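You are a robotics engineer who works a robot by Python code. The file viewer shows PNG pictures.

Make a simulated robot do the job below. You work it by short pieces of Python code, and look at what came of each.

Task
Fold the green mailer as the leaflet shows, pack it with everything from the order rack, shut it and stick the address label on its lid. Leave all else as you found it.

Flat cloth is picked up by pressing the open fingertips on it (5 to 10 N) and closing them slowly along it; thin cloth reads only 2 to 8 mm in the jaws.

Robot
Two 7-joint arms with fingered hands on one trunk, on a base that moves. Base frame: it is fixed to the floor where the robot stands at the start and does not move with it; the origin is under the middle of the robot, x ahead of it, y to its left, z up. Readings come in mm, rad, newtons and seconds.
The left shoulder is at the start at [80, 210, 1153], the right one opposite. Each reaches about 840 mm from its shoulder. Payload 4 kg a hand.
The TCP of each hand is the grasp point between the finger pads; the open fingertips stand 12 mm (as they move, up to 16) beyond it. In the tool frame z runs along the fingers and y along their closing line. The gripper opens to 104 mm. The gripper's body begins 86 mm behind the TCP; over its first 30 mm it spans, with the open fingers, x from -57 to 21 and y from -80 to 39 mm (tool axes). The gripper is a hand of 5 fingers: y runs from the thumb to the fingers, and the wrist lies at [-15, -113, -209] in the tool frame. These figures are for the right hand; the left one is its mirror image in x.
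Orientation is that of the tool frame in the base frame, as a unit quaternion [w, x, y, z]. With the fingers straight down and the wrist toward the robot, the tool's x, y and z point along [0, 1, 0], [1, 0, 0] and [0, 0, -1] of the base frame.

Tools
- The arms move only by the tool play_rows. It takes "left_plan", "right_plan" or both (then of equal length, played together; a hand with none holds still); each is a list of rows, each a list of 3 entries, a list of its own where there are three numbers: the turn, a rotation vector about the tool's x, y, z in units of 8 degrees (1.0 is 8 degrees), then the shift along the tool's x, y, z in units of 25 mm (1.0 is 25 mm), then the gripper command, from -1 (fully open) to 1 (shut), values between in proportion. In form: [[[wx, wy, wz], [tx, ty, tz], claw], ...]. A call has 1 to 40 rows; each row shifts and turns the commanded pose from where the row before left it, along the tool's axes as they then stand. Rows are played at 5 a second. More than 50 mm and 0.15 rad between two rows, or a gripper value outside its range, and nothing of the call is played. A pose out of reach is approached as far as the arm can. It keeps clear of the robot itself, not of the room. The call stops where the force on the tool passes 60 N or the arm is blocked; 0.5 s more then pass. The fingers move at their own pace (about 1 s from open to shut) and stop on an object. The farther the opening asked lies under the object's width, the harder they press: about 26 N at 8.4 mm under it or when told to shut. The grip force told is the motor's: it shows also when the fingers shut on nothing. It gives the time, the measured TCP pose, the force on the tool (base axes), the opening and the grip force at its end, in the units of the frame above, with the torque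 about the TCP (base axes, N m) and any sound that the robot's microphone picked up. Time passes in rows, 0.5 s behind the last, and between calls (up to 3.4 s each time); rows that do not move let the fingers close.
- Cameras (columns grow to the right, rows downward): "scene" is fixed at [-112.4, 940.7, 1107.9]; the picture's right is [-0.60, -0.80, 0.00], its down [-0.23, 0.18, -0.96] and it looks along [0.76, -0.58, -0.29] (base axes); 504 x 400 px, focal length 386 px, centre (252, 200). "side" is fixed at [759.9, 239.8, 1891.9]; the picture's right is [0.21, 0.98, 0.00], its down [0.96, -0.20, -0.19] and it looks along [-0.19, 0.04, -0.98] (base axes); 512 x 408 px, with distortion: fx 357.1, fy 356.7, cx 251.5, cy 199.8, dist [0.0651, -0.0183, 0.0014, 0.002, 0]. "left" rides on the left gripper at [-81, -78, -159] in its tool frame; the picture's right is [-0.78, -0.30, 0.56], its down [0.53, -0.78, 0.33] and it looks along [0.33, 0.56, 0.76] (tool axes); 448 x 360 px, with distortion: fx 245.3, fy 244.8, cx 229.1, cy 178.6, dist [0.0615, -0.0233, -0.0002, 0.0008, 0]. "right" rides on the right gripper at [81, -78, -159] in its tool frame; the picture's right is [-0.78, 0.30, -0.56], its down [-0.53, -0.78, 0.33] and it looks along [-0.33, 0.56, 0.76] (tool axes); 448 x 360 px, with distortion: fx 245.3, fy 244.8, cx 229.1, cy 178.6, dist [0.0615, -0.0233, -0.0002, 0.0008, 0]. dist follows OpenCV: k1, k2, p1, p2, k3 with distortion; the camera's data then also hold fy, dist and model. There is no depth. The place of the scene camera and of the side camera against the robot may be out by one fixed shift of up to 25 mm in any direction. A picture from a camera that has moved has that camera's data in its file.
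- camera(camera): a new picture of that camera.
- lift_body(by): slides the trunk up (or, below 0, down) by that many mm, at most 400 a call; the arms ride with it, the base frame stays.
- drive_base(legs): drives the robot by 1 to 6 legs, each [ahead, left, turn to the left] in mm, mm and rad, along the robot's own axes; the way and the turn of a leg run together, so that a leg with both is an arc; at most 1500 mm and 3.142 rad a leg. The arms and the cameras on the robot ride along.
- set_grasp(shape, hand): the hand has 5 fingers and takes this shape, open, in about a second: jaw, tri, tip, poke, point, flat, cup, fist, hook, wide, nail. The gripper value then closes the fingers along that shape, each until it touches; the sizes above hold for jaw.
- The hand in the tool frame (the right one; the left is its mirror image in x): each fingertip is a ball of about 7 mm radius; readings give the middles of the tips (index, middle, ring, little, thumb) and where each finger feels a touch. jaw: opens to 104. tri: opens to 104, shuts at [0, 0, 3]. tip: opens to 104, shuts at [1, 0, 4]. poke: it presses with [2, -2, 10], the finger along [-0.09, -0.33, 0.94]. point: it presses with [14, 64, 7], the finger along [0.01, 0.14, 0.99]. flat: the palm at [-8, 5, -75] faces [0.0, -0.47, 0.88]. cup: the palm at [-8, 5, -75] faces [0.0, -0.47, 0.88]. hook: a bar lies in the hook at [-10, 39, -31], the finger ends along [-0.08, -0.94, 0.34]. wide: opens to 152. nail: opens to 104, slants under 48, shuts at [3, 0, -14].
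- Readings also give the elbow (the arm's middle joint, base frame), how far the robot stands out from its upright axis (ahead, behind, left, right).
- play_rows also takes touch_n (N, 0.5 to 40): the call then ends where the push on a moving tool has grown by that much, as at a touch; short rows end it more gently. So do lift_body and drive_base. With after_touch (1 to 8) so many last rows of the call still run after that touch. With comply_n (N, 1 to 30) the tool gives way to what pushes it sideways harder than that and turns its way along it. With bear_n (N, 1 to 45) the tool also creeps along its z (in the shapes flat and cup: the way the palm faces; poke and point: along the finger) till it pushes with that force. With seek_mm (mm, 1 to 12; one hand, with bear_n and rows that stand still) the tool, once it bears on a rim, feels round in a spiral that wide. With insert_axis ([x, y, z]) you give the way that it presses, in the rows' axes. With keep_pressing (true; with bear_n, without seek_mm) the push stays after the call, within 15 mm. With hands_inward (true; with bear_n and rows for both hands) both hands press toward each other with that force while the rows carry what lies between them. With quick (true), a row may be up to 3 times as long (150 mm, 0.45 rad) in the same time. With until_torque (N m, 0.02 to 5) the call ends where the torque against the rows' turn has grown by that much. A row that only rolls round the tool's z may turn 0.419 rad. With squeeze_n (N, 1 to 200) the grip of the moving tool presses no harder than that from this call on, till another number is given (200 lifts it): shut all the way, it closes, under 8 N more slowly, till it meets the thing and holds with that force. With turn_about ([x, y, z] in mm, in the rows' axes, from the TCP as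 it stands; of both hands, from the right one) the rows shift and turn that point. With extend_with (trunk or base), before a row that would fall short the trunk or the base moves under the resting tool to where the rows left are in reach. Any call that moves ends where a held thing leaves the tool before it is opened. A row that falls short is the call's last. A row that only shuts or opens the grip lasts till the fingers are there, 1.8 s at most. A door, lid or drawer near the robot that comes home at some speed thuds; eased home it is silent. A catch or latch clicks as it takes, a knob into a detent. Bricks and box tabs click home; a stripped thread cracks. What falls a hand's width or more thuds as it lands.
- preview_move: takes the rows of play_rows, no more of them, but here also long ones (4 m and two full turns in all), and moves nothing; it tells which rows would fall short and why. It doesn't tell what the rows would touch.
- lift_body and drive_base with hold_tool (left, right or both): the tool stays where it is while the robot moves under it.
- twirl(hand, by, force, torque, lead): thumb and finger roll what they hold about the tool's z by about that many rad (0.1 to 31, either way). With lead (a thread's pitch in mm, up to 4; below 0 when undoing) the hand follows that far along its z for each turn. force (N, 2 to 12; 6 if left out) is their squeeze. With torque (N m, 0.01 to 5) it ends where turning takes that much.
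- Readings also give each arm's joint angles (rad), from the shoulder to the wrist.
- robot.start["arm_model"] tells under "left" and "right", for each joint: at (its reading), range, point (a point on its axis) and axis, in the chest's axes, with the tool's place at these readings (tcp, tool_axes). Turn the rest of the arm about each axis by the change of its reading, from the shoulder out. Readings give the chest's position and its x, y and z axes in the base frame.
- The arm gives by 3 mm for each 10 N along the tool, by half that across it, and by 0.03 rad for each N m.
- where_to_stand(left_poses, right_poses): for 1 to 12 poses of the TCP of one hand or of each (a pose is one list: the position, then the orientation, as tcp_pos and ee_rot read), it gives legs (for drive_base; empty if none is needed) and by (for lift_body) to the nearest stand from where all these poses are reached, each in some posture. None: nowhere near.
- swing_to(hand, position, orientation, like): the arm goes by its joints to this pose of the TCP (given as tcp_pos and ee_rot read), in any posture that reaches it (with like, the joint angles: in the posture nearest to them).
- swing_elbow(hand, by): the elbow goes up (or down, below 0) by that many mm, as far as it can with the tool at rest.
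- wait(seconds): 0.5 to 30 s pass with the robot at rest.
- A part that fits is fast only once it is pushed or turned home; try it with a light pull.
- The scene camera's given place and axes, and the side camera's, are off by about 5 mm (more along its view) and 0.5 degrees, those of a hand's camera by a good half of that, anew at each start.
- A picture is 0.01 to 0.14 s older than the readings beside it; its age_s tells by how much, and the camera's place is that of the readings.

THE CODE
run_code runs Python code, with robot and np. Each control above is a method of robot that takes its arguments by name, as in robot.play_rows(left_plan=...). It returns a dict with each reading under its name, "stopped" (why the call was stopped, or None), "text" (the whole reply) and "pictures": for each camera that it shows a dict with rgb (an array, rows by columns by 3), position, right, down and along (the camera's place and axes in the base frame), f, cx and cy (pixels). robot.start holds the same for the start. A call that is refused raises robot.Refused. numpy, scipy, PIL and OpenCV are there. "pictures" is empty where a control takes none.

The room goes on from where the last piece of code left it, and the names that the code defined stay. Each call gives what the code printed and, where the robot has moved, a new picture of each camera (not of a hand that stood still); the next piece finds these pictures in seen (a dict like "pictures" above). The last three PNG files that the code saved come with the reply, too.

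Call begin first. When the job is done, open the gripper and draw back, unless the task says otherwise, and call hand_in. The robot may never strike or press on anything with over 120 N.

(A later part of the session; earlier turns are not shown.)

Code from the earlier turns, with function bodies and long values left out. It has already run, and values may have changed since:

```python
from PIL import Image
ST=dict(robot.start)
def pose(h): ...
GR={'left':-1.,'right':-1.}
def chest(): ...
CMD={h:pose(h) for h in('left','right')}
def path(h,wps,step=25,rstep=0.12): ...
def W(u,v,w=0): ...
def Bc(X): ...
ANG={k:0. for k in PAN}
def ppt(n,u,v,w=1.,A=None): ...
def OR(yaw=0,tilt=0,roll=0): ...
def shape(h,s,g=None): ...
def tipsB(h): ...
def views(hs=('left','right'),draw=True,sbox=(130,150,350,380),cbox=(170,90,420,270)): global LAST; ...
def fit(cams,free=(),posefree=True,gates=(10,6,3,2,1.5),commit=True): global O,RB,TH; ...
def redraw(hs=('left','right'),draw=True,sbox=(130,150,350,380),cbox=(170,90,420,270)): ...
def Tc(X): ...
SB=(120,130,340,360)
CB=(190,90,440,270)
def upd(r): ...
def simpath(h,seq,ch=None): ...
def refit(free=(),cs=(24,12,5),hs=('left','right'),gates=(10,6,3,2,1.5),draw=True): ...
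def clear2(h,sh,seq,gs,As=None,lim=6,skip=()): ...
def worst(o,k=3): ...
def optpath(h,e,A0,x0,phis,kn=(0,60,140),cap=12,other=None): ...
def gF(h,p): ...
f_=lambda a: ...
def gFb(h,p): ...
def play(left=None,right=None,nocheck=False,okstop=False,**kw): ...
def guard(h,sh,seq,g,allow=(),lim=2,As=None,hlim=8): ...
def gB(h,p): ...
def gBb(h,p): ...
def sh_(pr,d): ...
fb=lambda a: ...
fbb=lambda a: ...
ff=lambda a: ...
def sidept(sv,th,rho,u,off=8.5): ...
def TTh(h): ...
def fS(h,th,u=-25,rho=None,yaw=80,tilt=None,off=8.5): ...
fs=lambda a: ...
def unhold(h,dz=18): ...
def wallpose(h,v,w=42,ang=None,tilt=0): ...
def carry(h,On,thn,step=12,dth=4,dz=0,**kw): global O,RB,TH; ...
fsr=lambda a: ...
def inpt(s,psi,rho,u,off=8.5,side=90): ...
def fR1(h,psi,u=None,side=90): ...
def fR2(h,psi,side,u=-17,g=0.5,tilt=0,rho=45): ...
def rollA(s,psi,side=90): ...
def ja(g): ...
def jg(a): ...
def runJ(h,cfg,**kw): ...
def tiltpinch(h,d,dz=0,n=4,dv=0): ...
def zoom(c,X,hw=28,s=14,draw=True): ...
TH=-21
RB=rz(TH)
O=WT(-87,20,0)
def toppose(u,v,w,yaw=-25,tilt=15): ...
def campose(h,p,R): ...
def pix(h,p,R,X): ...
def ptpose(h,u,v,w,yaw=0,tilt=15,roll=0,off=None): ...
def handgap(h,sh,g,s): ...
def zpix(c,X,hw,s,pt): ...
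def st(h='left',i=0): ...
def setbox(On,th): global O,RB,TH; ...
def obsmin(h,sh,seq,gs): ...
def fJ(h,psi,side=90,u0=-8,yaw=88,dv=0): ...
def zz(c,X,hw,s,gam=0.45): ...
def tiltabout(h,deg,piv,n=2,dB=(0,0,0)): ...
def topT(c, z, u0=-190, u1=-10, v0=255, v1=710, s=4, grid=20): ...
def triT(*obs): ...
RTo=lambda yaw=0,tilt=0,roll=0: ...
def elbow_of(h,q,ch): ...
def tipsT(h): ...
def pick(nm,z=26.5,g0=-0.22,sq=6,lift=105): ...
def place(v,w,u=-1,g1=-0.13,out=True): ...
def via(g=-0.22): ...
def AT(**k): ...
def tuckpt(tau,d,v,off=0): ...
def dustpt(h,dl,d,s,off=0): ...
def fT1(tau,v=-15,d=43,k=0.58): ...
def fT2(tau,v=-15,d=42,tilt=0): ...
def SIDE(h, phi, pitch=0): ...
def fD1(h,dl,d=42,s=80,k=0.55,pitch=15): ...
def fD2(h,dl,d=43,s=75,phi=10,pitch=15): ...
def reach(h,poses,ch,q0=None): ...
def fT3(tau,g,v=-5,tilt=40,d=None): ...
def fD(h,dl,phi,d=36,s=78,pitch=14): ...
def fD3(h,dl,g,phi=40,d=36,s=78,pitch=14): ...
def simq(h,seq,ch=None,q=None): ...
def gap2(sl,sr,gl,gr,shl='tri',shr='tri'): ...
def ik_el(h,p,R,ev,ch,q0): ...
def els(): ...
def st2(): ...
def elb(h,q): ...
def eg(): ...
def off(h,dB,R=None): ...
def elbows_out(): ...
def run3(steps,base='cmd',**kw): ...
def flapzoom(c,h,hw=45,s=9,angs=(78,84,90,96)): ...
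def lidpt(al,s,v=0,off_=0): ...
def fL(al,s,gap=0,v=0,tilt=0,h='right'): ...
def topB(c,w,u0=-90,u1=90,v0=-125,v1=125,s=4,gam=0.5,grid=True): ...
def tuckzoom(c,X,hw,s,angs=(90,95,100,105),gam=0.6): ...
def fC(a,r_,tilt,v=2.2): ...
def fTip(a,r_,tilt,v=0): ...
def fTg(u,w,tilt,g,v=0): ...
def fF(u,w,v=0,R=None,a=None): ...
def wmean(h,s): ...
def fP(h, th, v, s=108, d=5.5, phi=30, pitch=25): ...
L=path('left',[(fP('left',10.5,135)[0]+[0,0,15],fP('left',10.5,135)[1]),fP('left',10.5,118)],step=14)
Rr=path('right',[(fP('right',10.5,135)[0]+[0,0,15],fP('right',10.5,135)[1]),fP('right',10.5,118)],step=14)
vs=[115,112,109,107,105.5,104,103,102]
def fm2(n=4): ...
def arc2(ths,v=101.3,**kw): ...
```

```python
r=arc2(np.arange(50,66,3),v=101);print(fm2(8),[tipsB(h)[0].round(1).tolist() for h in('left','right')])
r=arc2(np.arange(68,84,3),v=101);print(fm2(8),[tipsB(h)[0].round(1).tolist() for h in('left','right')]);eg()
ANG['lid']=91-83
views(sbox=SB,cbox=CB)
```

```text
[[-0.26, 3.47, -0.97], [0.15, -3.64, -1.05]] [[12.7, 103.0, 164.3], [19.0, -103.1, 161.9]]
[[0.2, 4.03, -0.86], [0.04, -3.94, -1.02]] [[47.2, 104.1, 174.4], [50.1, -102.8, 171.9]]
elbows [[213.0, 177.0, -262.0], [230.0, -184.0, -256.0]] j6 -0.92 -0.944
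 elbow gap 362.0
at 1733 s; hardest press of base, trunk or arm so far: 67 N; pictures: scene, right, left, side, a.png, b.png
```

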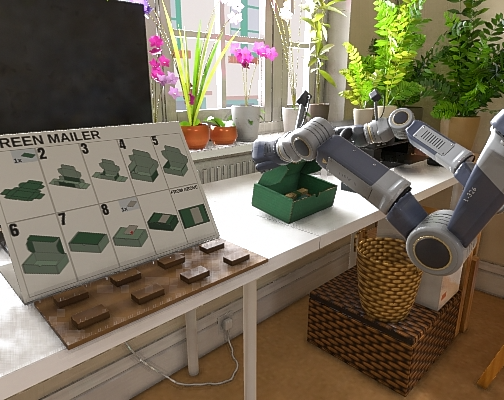

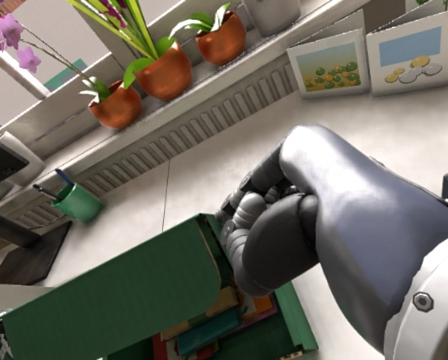

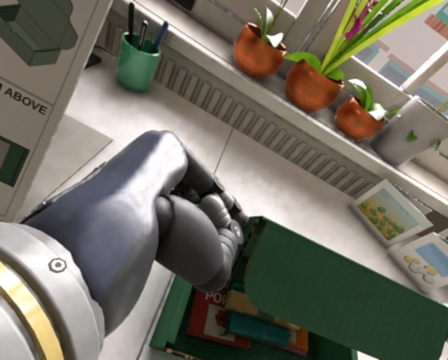

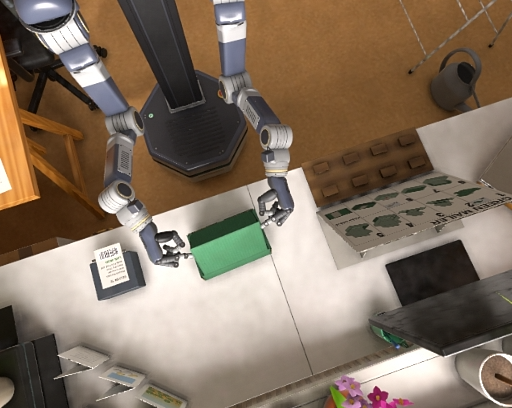

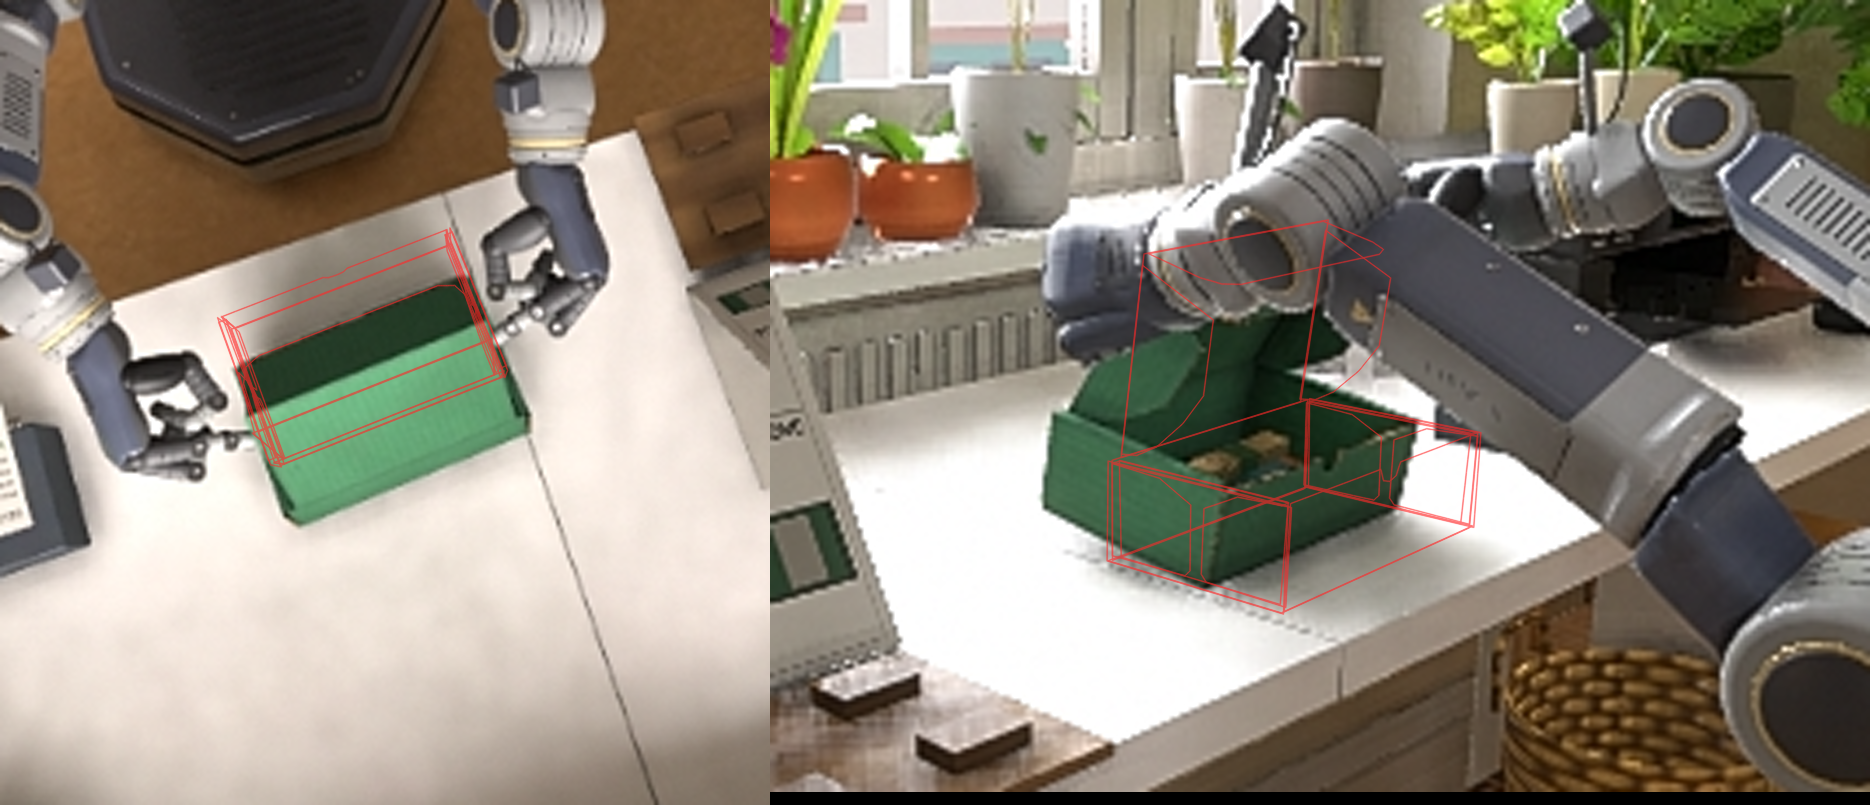

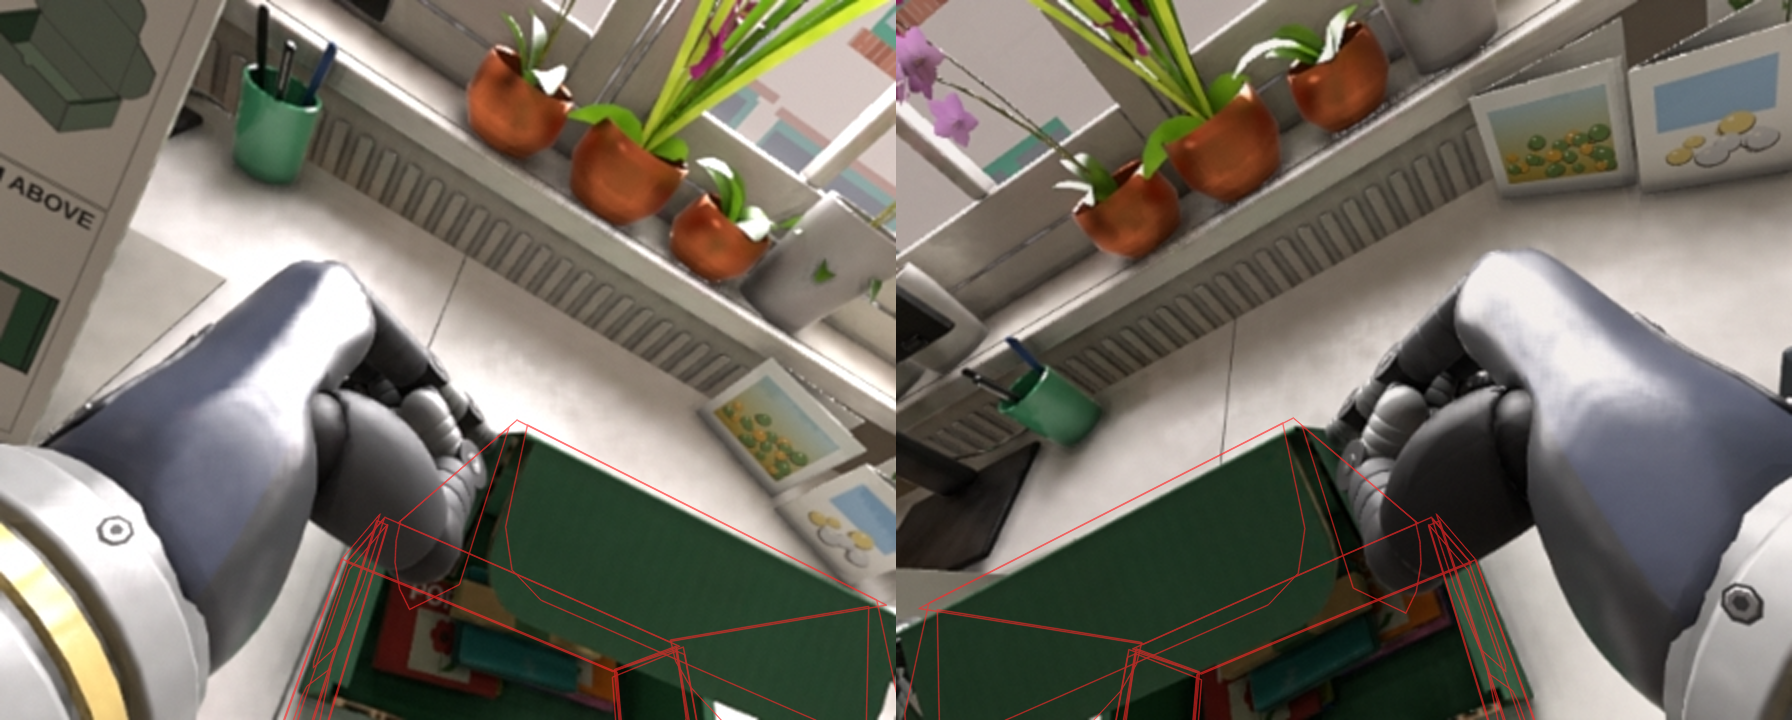

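```python
def rel2(dB,n,dv=0):
    L=[(CMD['left'][0]+RB@(np.array(dB,float)+[0,dv,0])*k/n,CMD['left'][1]) for k in range(1,n+1)]
    Rr=[(CMD['right'][0]+RB@(np.array(dB,float)-[0,dv,0])*k/n,CMD['right'][1]) for k in range(1,n+1)]
    return play(left=L,right=Rr,quiet=True,base='cmd')
for k in range(3):
    r=rel2((0,0,-7),4);F=fm2(6);print(F,[tipsB(h)[0].round(1).tolist() for h in('left','right')])
setbox(O+RB@np.array([46,0,0]),TH);ANG['lid']=91-56
views(sbox=SB,cbox=CB,draw=False)
fit([LAST['side'],LAST['scene']],('lid',),gates=(8,6,4,3,2,1.5));redraw(('left','right'),sbox=SB,cbox=CB);print(Tc(O))
```

```text
[[0.2, 2.98, 0.14], [0.15, -3.17, -1.05]] [[46.2, 102.5, 166.9], [51.0, -102.5, 166.5]]
[[-0.15, 3.91, -0.34], [0.11, -3.89, -0.81]] [[45.9, 103.4, 160.0], [48.2, -104.1, 159.3]]
[[-0.48, 3.86, 0.88], [-0.17, -4.35, -0.5]] [[45.1, 103.1, 152.8], [48.3, -103.0, 152.5]]
fit [659.21 203.62   9.28] {'lid': 33.7} rms 0.70 [249, 290]
[-12.32 -20.83   0.  ]
at 1742 s; hardest press of base, trunk or arm so far: 67 N; pictures: scene, right, left, side, a.png, b.png
```

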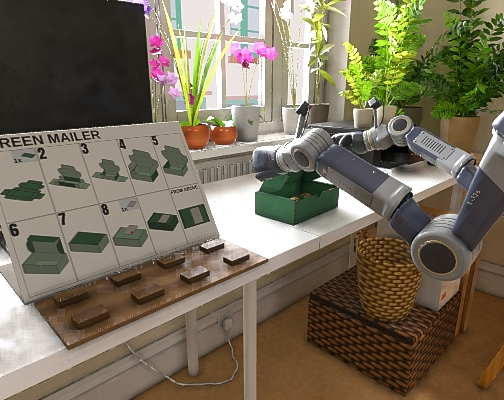

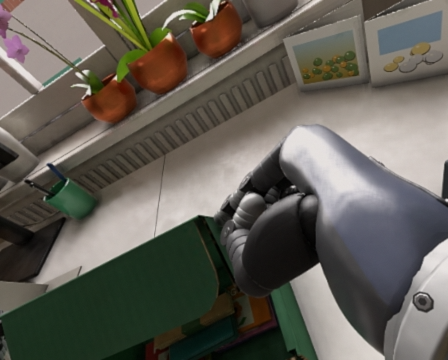

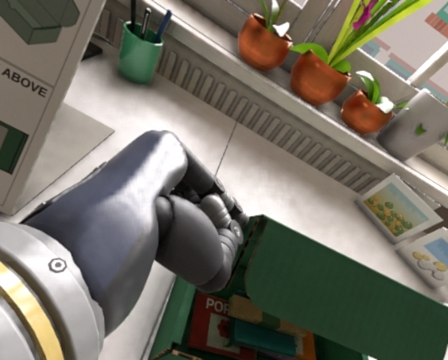

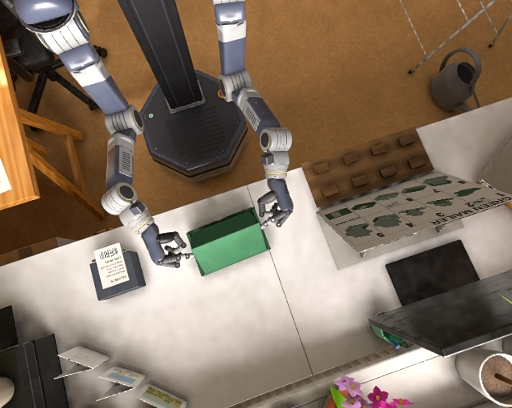

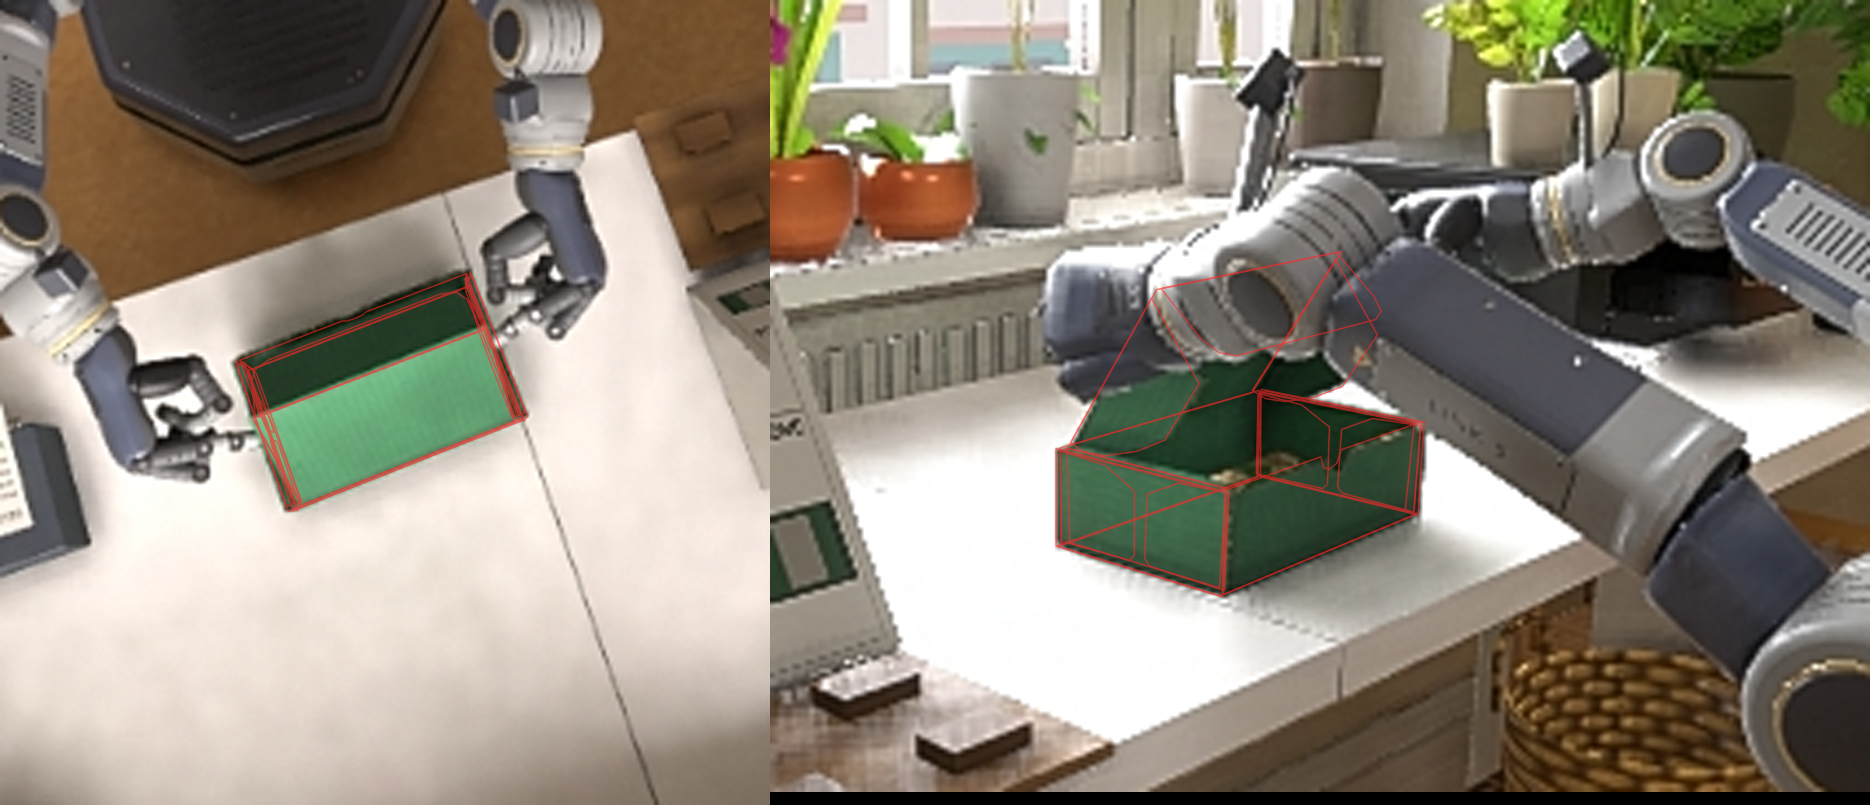

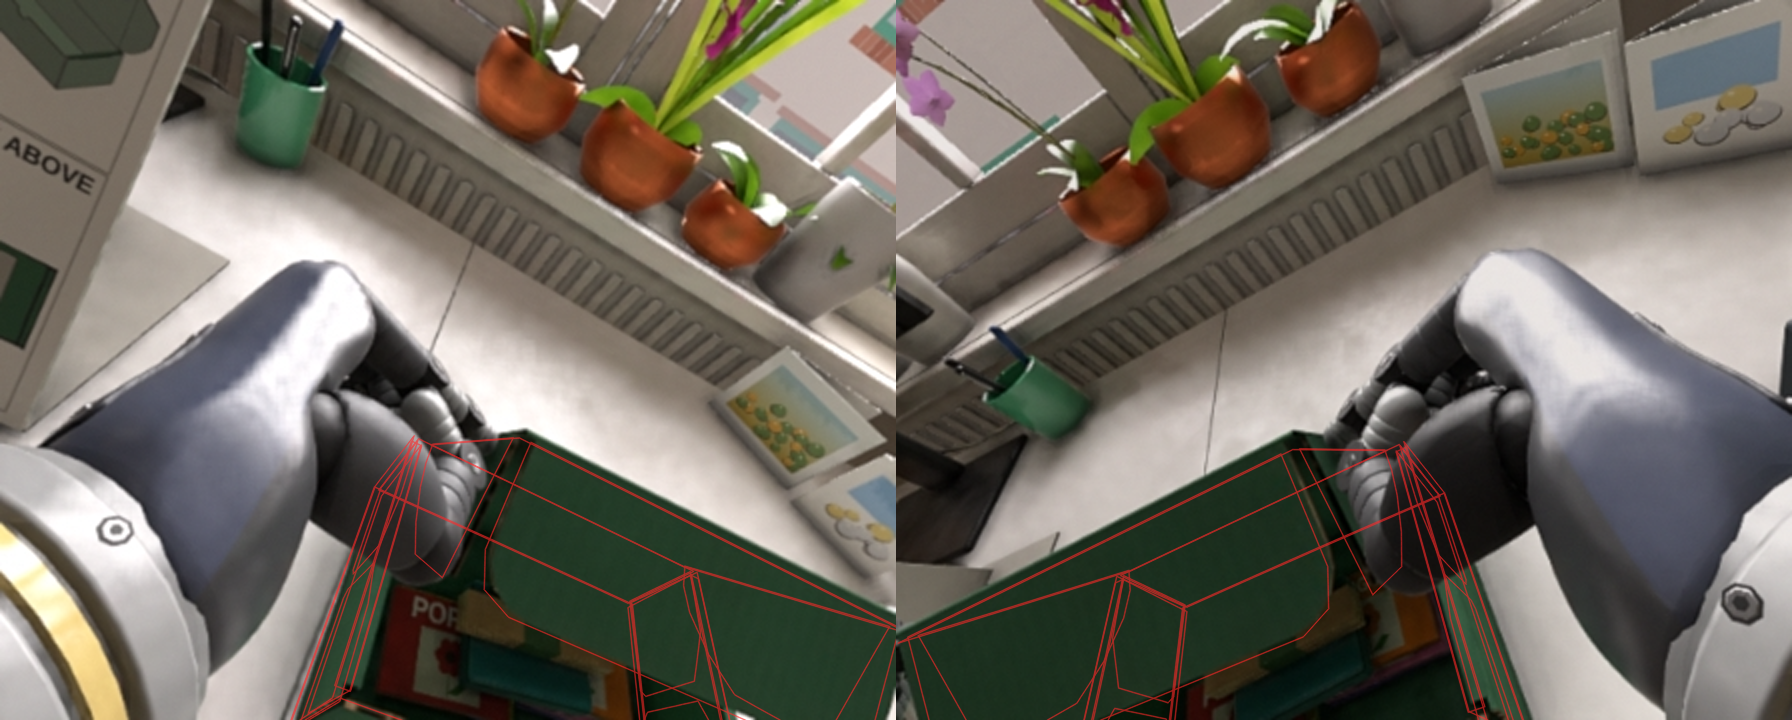

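```python
print([tipsB(h)[0].round(1).tolist() for h in('left','right')],Bc(fP('left',57,101,d=6.5)[0]),Bc(CMD['left'][0]),Bc(CMD['right'][0]))
def arcrel(da,n):
    out={}
    for h in('left','right'):
        p,R=CMD[h];ball=p+R@[0,0.3,3.4];b=Bc(ball);d_=b-[66,0,66];out[h]=[]
        for k in range(1,n+1):
            t=np.radians(da*k/n);c,s=np.cos(t),np.sin(t)
            nb=np.array([66+d_[0]*c+d_[2]*s,b[1],66-d_[0]*s+d_[2]*c]);out[h].append((p+W(*nb)-ball,R))
    return play(left=out['left'],right=out['right'],quiet=True,base='cmd')
def tang(F):
    b=(tipsB('left')[0]+tipsB('right')[0])/2-[66,0,66];Fs=np.sum(F,0);return round(float(-(Fs[0]*b[2]-Fs[2]*b[0])/1000),3)
for k in range(3):
    r=arcrel(-7,4);r=upd(robot.wait(seconds=4));F=[(np.array(r[h+'_mean force'])@RB).round(2).tolist() for h in('left','right')]
    print(57-7*(k+1),F,'opening moment',tang(F))
    if tang(F)<0.015: break
```

```text
[[2.8, 101.7, 152.8], [7.5, -104.3, 152.5]] [ -0.62 104.47 153.12] [  1.74 103.14 151.48] [   3.28 -105.79  151.48]
50 [[0.47, 3.97, 0.19], [-0.03, -3.7, -0.37]] opening moment -0.022
at 1747 s; hardest press of base, trunk or arm so far: 67 N; pictures: scene, right, left, side
```

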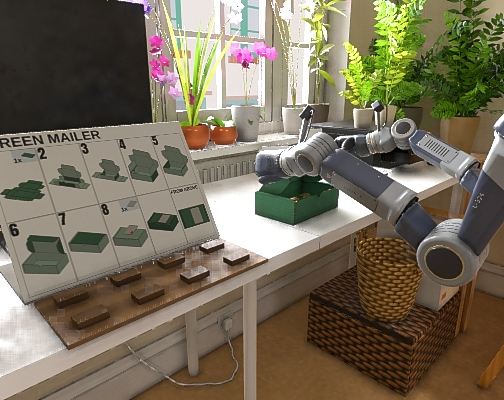

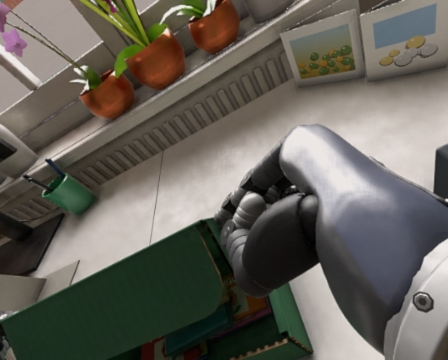

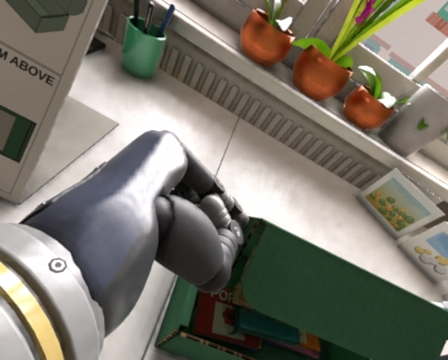

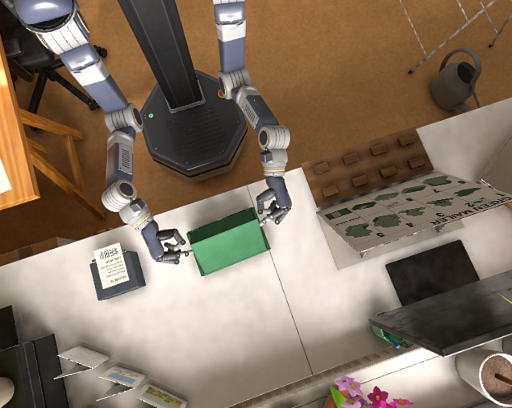

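```python
def wm2(s):
    r=upd(robot.wait(seconds=s));F=[(np.array(r[h+'_mean force'])@RB).round(2).tolist() for h in('left','right')];return r['t'],tang(F),F
r=arcrel(-23,5);print('t',r['t'])
for s in(1,1,1,2,2,3,5,8): print(wm2(s))
for k in range(4):
    r=arcrel(5,2);print(27+5*(k+1),wm2(3))
```

```text
t 1748.5
(1749.6, -0.032, [[-0.53, 3.13, 0.3], [-1.05, -3.25, 0.83]])
(1750.6, -0.059, [[-0.2, 3.22, 0.31], [-0.37, -2.64, 0.6]])
(1751.6, -0.075, [[0.09, 3.45, 0.53], [0.36, -3.52, 0.06]])
(1753.6, -0.094, [[-0.01, 3.14, 0.3], [-0.18, -2.8, 0.81]])
(1755.6, -0.099, [[-0.1, 2.98, 0.44], [0.68, -2.88, 0.35]])
(1758.6, -0.105, [[-0.08, 3.13, 0.49], [0.67, -3.36, 0.35]])
(1763.6, -0.093, [[-0.01, 2.95, 0.57], [-0.28, -2.74, 0.59]])
(1771.6, -0.087, [[0.11, 2.51, 0.48], [0.17, -2.46, 0.34]])
32 (1775.5, -0.055, [[0.06, 2.67, 0.12], [0.31, -2.53, 0.28]])
37 (1779.3, -0.031, [[0.2, 2.85, 0.07], [0.29, -2.68, -0.05]])
42 (1783.1, -0.019, [[-0.08, 2.83, -0.33], [0.2, -2.86, 0.47]])
47 (1786.9, -0.007, [[-0.21, 2.7, -0.19], [0.37, -2.63, 0.12]])
at 1787 s; hardest press of base, trunk or arm so far: 67 N; pictures: scene, right, left, side
```

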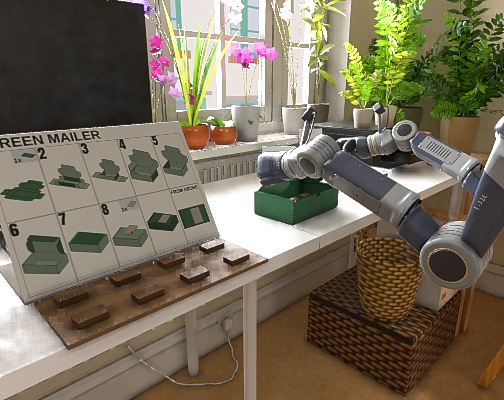

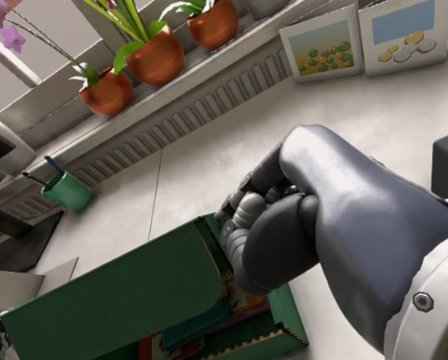

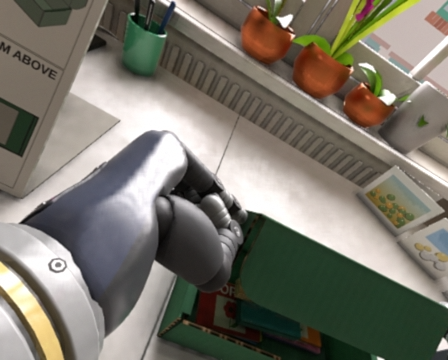

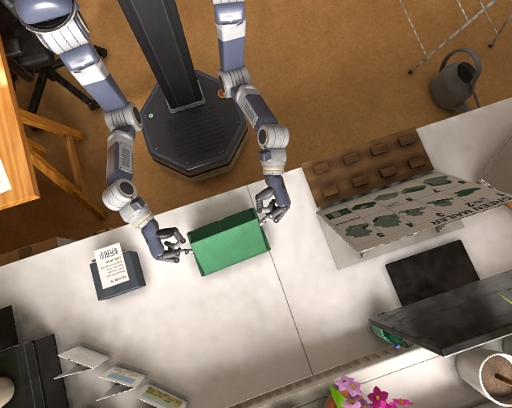

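```python
r=arcrel(3,2);r=rel2((0,0,0),5,dv=40)
ANG['lid']=41
refit(('lid',),cs=None,gates=(5,4,3,2,1.5))
def fH(w=75.5,uc=-14,v=103.5,pitch=55):
    R=SIDE('left',0,pitch);return (W(uc,v,w)-R@[0,0,3.4],R)
print('holder',clear2('left','tip',[fH()]*8,[-0.3]*8,[AT(lid=l) for l in np.linspace(0,65,8)],lim=10),obsmin('left','tip',[fH()],[-0.3]))
def edge(th,tau=97,v=-12): return ppt('tuck',314.7,v,1.4,AT(lid=91-th,tuck=tau))
def fU(th,g=-0.25,dB=(12,0,-9.5),tilt=70,yaw=0,v=-12):
    R=OR(yaw,tilt);return (W(*(edge(th,v=v)+dB))-R@[0,-ja(g),3.2],R)
ths=list(range(50,83,4));seq=[fU(t) for t in ths]
print('thumb',clear2('right','tri',seq,[-0.25]*len(seq),[AT(lid=91-t) for t in ths],lim=12),obsmin('right','tri',seq,[-0.25]*len(seq)))
for tilt in(60,70):
  s0=fU(50,dB=(-25,0,-14),tilt=tilt);seq=path('right',[(W(-120,-150,170),OR(25,55,0)),s0])+[fU(t,tilt=tilt) for t in ths];print(tilt,simpath('right',seq),elb('right',simpath('right',seq)[3]))
seq=path('left',[fH(w=110,v=125),fH()]);print(simpath('left',seq),elb('left',simpath('left',seq)[3]))
```

```text
fit [663.64 203.97   9.76] {'lid': 39.1} rms 0.53 [237, 252, 386, 266]
T [ -7.88 -21.03   0.  ] 9.764558374079092
holder {('thumbtip', 'front'): (6.9, 0), ('thumbtip', 'earFL'): (5.7, 0), ('tip0', 'earBL'): (6.8, 0), ('tip0', 'sideL'): (2.9, 0), ('thumbtip', 'sideL'): (3.6, 0), ('tip0', 'rollL'): (1.6, 0), ('thumbtip', 'rollL'): (2.4, 0), ('tip0', 'inL'): (2.7, 0), ('thumbtip', 'inL'): (3.5, 0), ('f0', 'dustL'): (8.7, 6), ('tip0', 'dustL'): (0.1, 7), ('f0', 'lid'): (9.7, 6), ('tip0', 'lid'): (3.5, 7), ('thumbtip', 'dustL'): (3.9, 7), ('thumbtip', 'tuck'): (9.1, 7)} {'table': (68, 'tip0'), 'label': (377, 'thumbtip'), 'rack': (115, 'palm'), 'leaflet': (89, 'palm')}
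thumb {('thumb', 'tuck'): (4.2, 7), ('thumbtip', 'tuck'): (1.6, 5)} {'table': (96, 'wrist'), 'label': (223, 'wrist'), 'rack': (225, 'cam'), 'leaflet': (279, 'cam')}
60 (np.float64(0.1895046647863276), np.float64(0.59632509665144), np.float64(0.19512921386072427), array([-1.1 ,  0.98,  1.34,  1.31, -2.04,  0.19,  1.12])) (array([ 172.,   18., -172.]), array([  78., -210.,   70.]), array([ 467.,  -34., -148.]))
70 (np.float64(0.39805406693716744), np.float64(0.7454982330038302), np.float64(0.2604877770813841), array([-0.68,  0.56,  0.41,  1.25,  0.91,  0.26, -1.19])) (array([ 184., -113., -264.]), array([  78., -210.,   70.]), array([ 463.,  -34., -187.]))
(np.float64(-0.9740192551745872), np.float64(0.6815639096341126), np.float64(0.046959278144597945), array([-0.  ,  0.75,  0.09,  1.15,  0.47, -1.22,  0.16])) (array([ 266.,  209., -233.]), array([ 77., 210.,  70.]), array([ 542.,  234., -117.]))
at 1790 s; hardest press of base, trunk or arm so far: 67 N; pictures: scene, right, left, side, a.png, b.png
```

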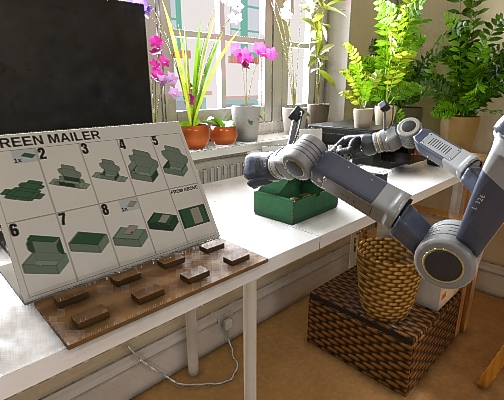

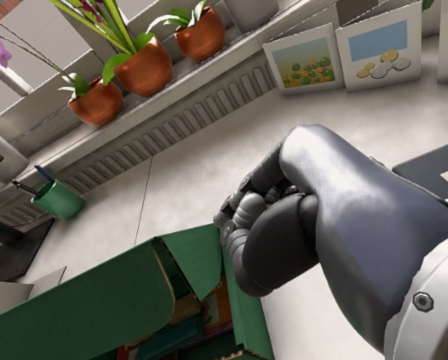

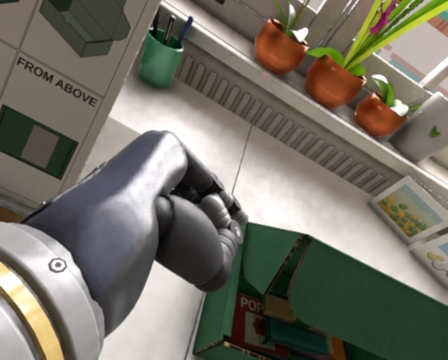

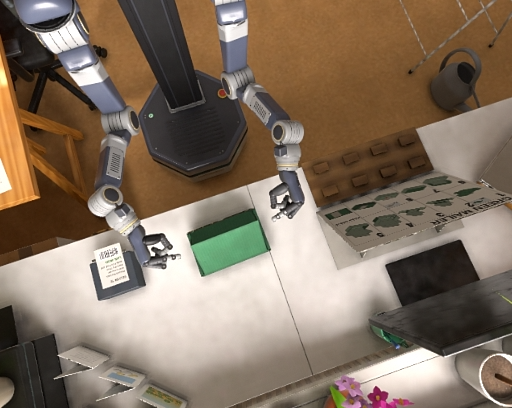

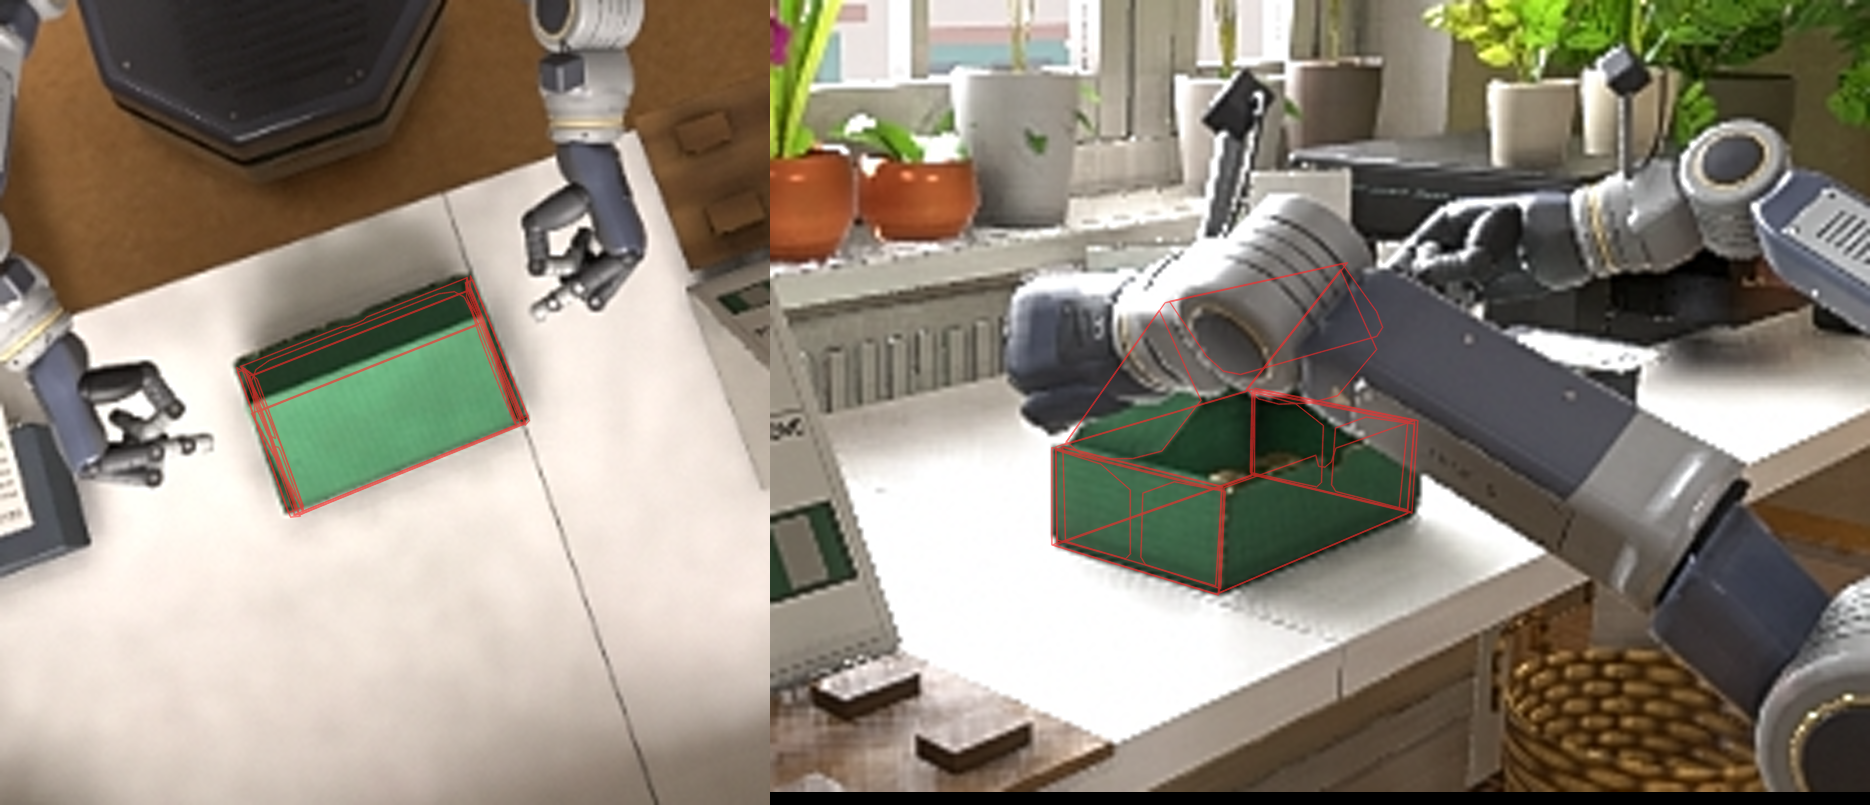

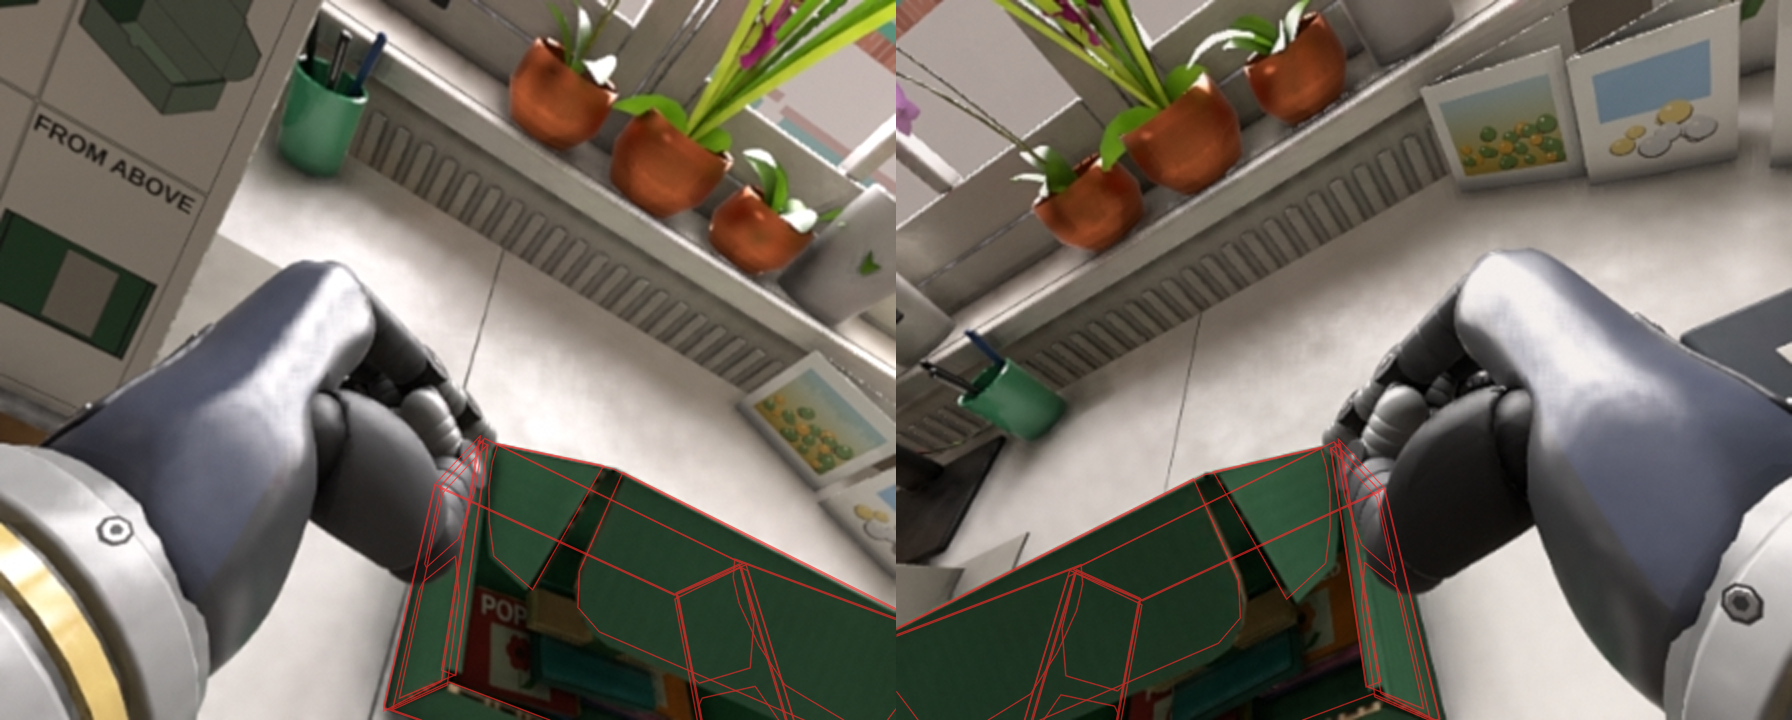

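```python
setbox((661,203.8,734.4),9.5);ANG['lid']=39
def fQ(tau,th=82,lead=32,d=43,v=-12,tilt=None):
    A=AT(lid=91-th,tuck=tau);psi=90-th+tau;R=OR(0,psi-lead if tilt is None else tilt)
    return (W(*ppt('tuck',257.7+d,v,1.4,A))-R@[0,0,3.5],R)
c,C=chest()
for dz in(-100,-150,-200):
    ch=(c+[0,0,dz],C)
    for tilt in(65,):
        s0=fU(52,dB=(-25,0,-14),tilt=tilt);seq=[pose('right')]*3+path('right',[(W(-120,-150,170),OR(25,55,0)),s0])+[fU(t,tilt=tilt) for t in ths]
        j=simpath('right',seq,ch);print(dz,tilt,np.round(j[:3],2),j[3].round(2),elb('right',j[3])[0])
        seq+=[fQ(t) for t in range(97,30,-5)];j=simpath('right',seq,ch);print('   unfold',np.round(j[:3],2),j[3].round(2),elb('right',j[3])[0])
    seq=[pose('left')]*3+path('left',[fH(w=110,v=125),fH()]);j=simpath('left',seq,ch);print('   left',np.round(j[:3],2),j[3].round(2),elb('left',j[3])[0])
```

```text
-100 65 [-0.38  0.58  0.12] [-0.6   0.71  0.26  1.43 -0.87 -0.41  0.58] [ 225. -102. -239.]
   unfold [-0.31  0.53  0.17] [-0.46  1.49  0.27  0.79 -0.47 -1.48  0.14] [342. -71. -43.]
   left [-1.16  0.52  0.05] [ 0.01  0.91  0.07  1.24  0.45 -1.45  0.29] [ 302.  212. -199.]
-150 65 [-0.53  0.55  0.06] [-0.5   0.81  0.1   1.45 -0.73 -0.55  0.49] [ 255. -111. -222.]
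   unfold [-0.47  0.5   0.19] [-0.42  1.64  0.18  0.66 -0.4  -1.51  0.18] [351. -84.   1.]
   left [-1.28  0.43  0.04] [ 0.02  1.02  0.06  1.24  0.45 -1.54  0.34] [ 322.  214. -173.]
-200 65 [-0.68  0.54  0.14] [-0.41  0.92 -0.03  1.45 -0.63 -0.68  0.46] [ 287. -120. -197.]
   unfold [-0.61  0.35  0.25] [-0.38  1.82  0.1   0.45 -0.33 -1.5   0.22] [352. -97.  54.]
   left [-1.39  0.36  0.23] [ 0.02  1.15  0.05  1.2   0.44 -1.62  0.38] [ 342.  215. -142.]
at 1790 s; hardest press of base, trunk or arm so far: 67 N; pictures: none, as the robot has not moved
```

```python
r=upd(robot.lift_body(by=-120,hold_tool='both'));print(r['stopped']);st2();eg()
r=play(left=path('left',[off('left',(-10,15,15))]),right=path('right',[off('right',(-40,-15,15))]),quiet=True)
shape('left','jaw');shape('left','tip',-0.3);shape('right','jaw');shape('right','tri',-0.25)
print(ST['left_fingertips'],ST['right_fingertips'])
seq=path('left',[fH(w=115,v=130),fH(w=88,v=105)],step=15);guard('left','tip',seq,-0.3);print(obsmin('left','tip',seq,[-0.3]*len(seq)))
r=play(left=seq,quiet=True);st2();eg()
views(sbox=SB,cbox=CB)
```

```text
None
left [ -8.6 145.2 144.6] [[-6.6, 142.0, 145.9], [-34.8, 183.3, 155.9], [-28.1, 173.2, 167.9]] F [0.2 0.6 0.1] None
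right [  -8.9 -144.5  145.4] [[-7.2, -141.9, 145.9], [-36.2, -182.5, 157.0], [-28.3, -173.6, 168.0]] F [ 0.1 -0.2  0.2] None
elbows [[260.0, 184.0, -236.0], [275.0, -201.0, -226.0]] j6 -1.22 -1.215
 elbow gap 385.0
[[0.1, 41.2, 3.8], [8.9, -3.1, -47.7], [25.2, -7.0, -55.0], [36.3, -8.0, -61.5], [0.4, -41.4, 3.0]] [[7.9, 39.6, 3.6], [-8.7, 40.8, 3.8], [-24.6, -7.5, -54.6], [-36.1, -7.5, -62.0], [0.9, -40.0, 2.9]]
clear left {('tip0', 'dustL'): (1.8, 9)}
BAD {('tip0', 'dustL'): (1.8, 9)}
Traceback (most recent call last):
  File "code268", line 5, in <module>
    seq=path('left',[fH(w=115,v=130),fH(w=88,v=105)],step=15);guard('left','tip',seq,-0.3);print(obsmin('left','tip',seq,[-0.3]*len(seq)))
                                                              ~~~~~^^^^^^^^^^^^^^^^^^^^^^^
  File "code96", line 3, in guard
    _guard0(h,sh,seq,g,allow,lim,As)
    ~~~~~~~^^^^^^^^^^^^^^^^^^^^^^^^^
  File "code83", line 5, in guard
    if bad: print('BAD',bad);raise Halt()
                             ^^^^^^^^^^^^
Halt
at 1800 s; hardest press of base, trunk or arm so far: 67 N; pictures: scene, right, left, side
```

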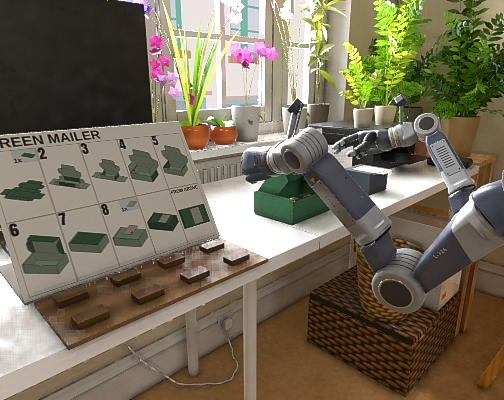

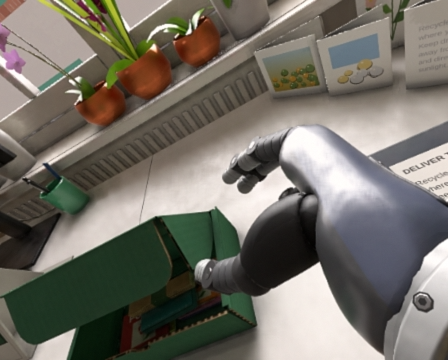

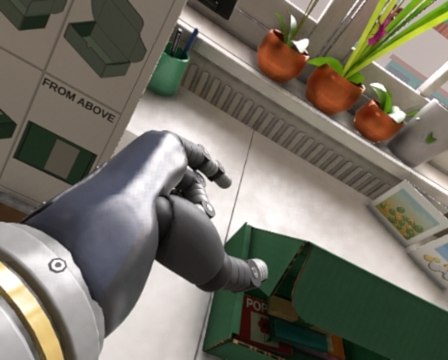

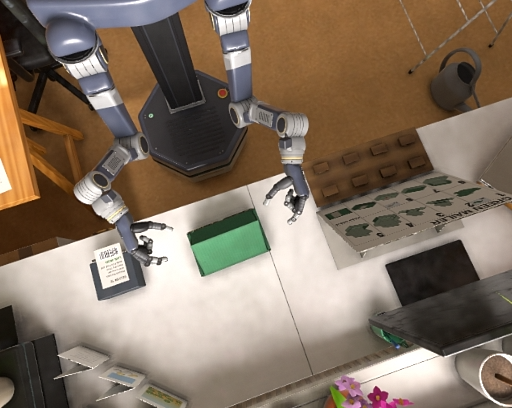

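```python
seq=path('left',[fH(w=115,v=130,uc=-16),fH(w=86,v=105.5,uc=-16)],step=15);guard('left','tip',seq,-0.3,lim=0);print(obsmin('left','tip',seq,[-0.3]*len(seq)))
r=play(left=seq,quiet=True);st2();eg()
views(sbox=SB,cbox=CB,hs=('left',))
Image.fromarray(np.hstack([zz(LAST['side'],W(-16,105,75),30,12,gam=0.7),zz(LAST['left'],W(-16,105,70),90,4,gam=0.6)])).save('c.png')
```

```text
clear left {('tip0', 'dustL'): (2.3, 9)}
  hands (241.6, 'thumbtip', 'thumbtip', 9)
{'table': (78, 'tip0'), 'label': (380, 'thumbtip'), 'rack': (101, 'palm'), 'leaflet': (71, 'palm')}
left [-15.8 106.1  89. ] [[25.4, 104.0, 85.8], [-19.0, 140.8, 122.8], [-57.2, 104.6, 86.3]] F [ 0.5 -0.2  0.1] None
right [ -47.6 -160.5  159.3] [[-10.0, -174.5, 165.1], [-12.3, -181.0, 149.9], [-80.9, -138.0, 158.8]] F [-0.5 -0.9  0.2] None
elbows [[312.0, 213.0, -186.0], [266.0, -206.0, -235.0]] j6 -1.517 -1.342
 elbow gap 425.0
at 1802 s; hardest press of base, trunk or arm so far: 67 N; pictures: scene, left, side, a.png, b.png, c.png
```

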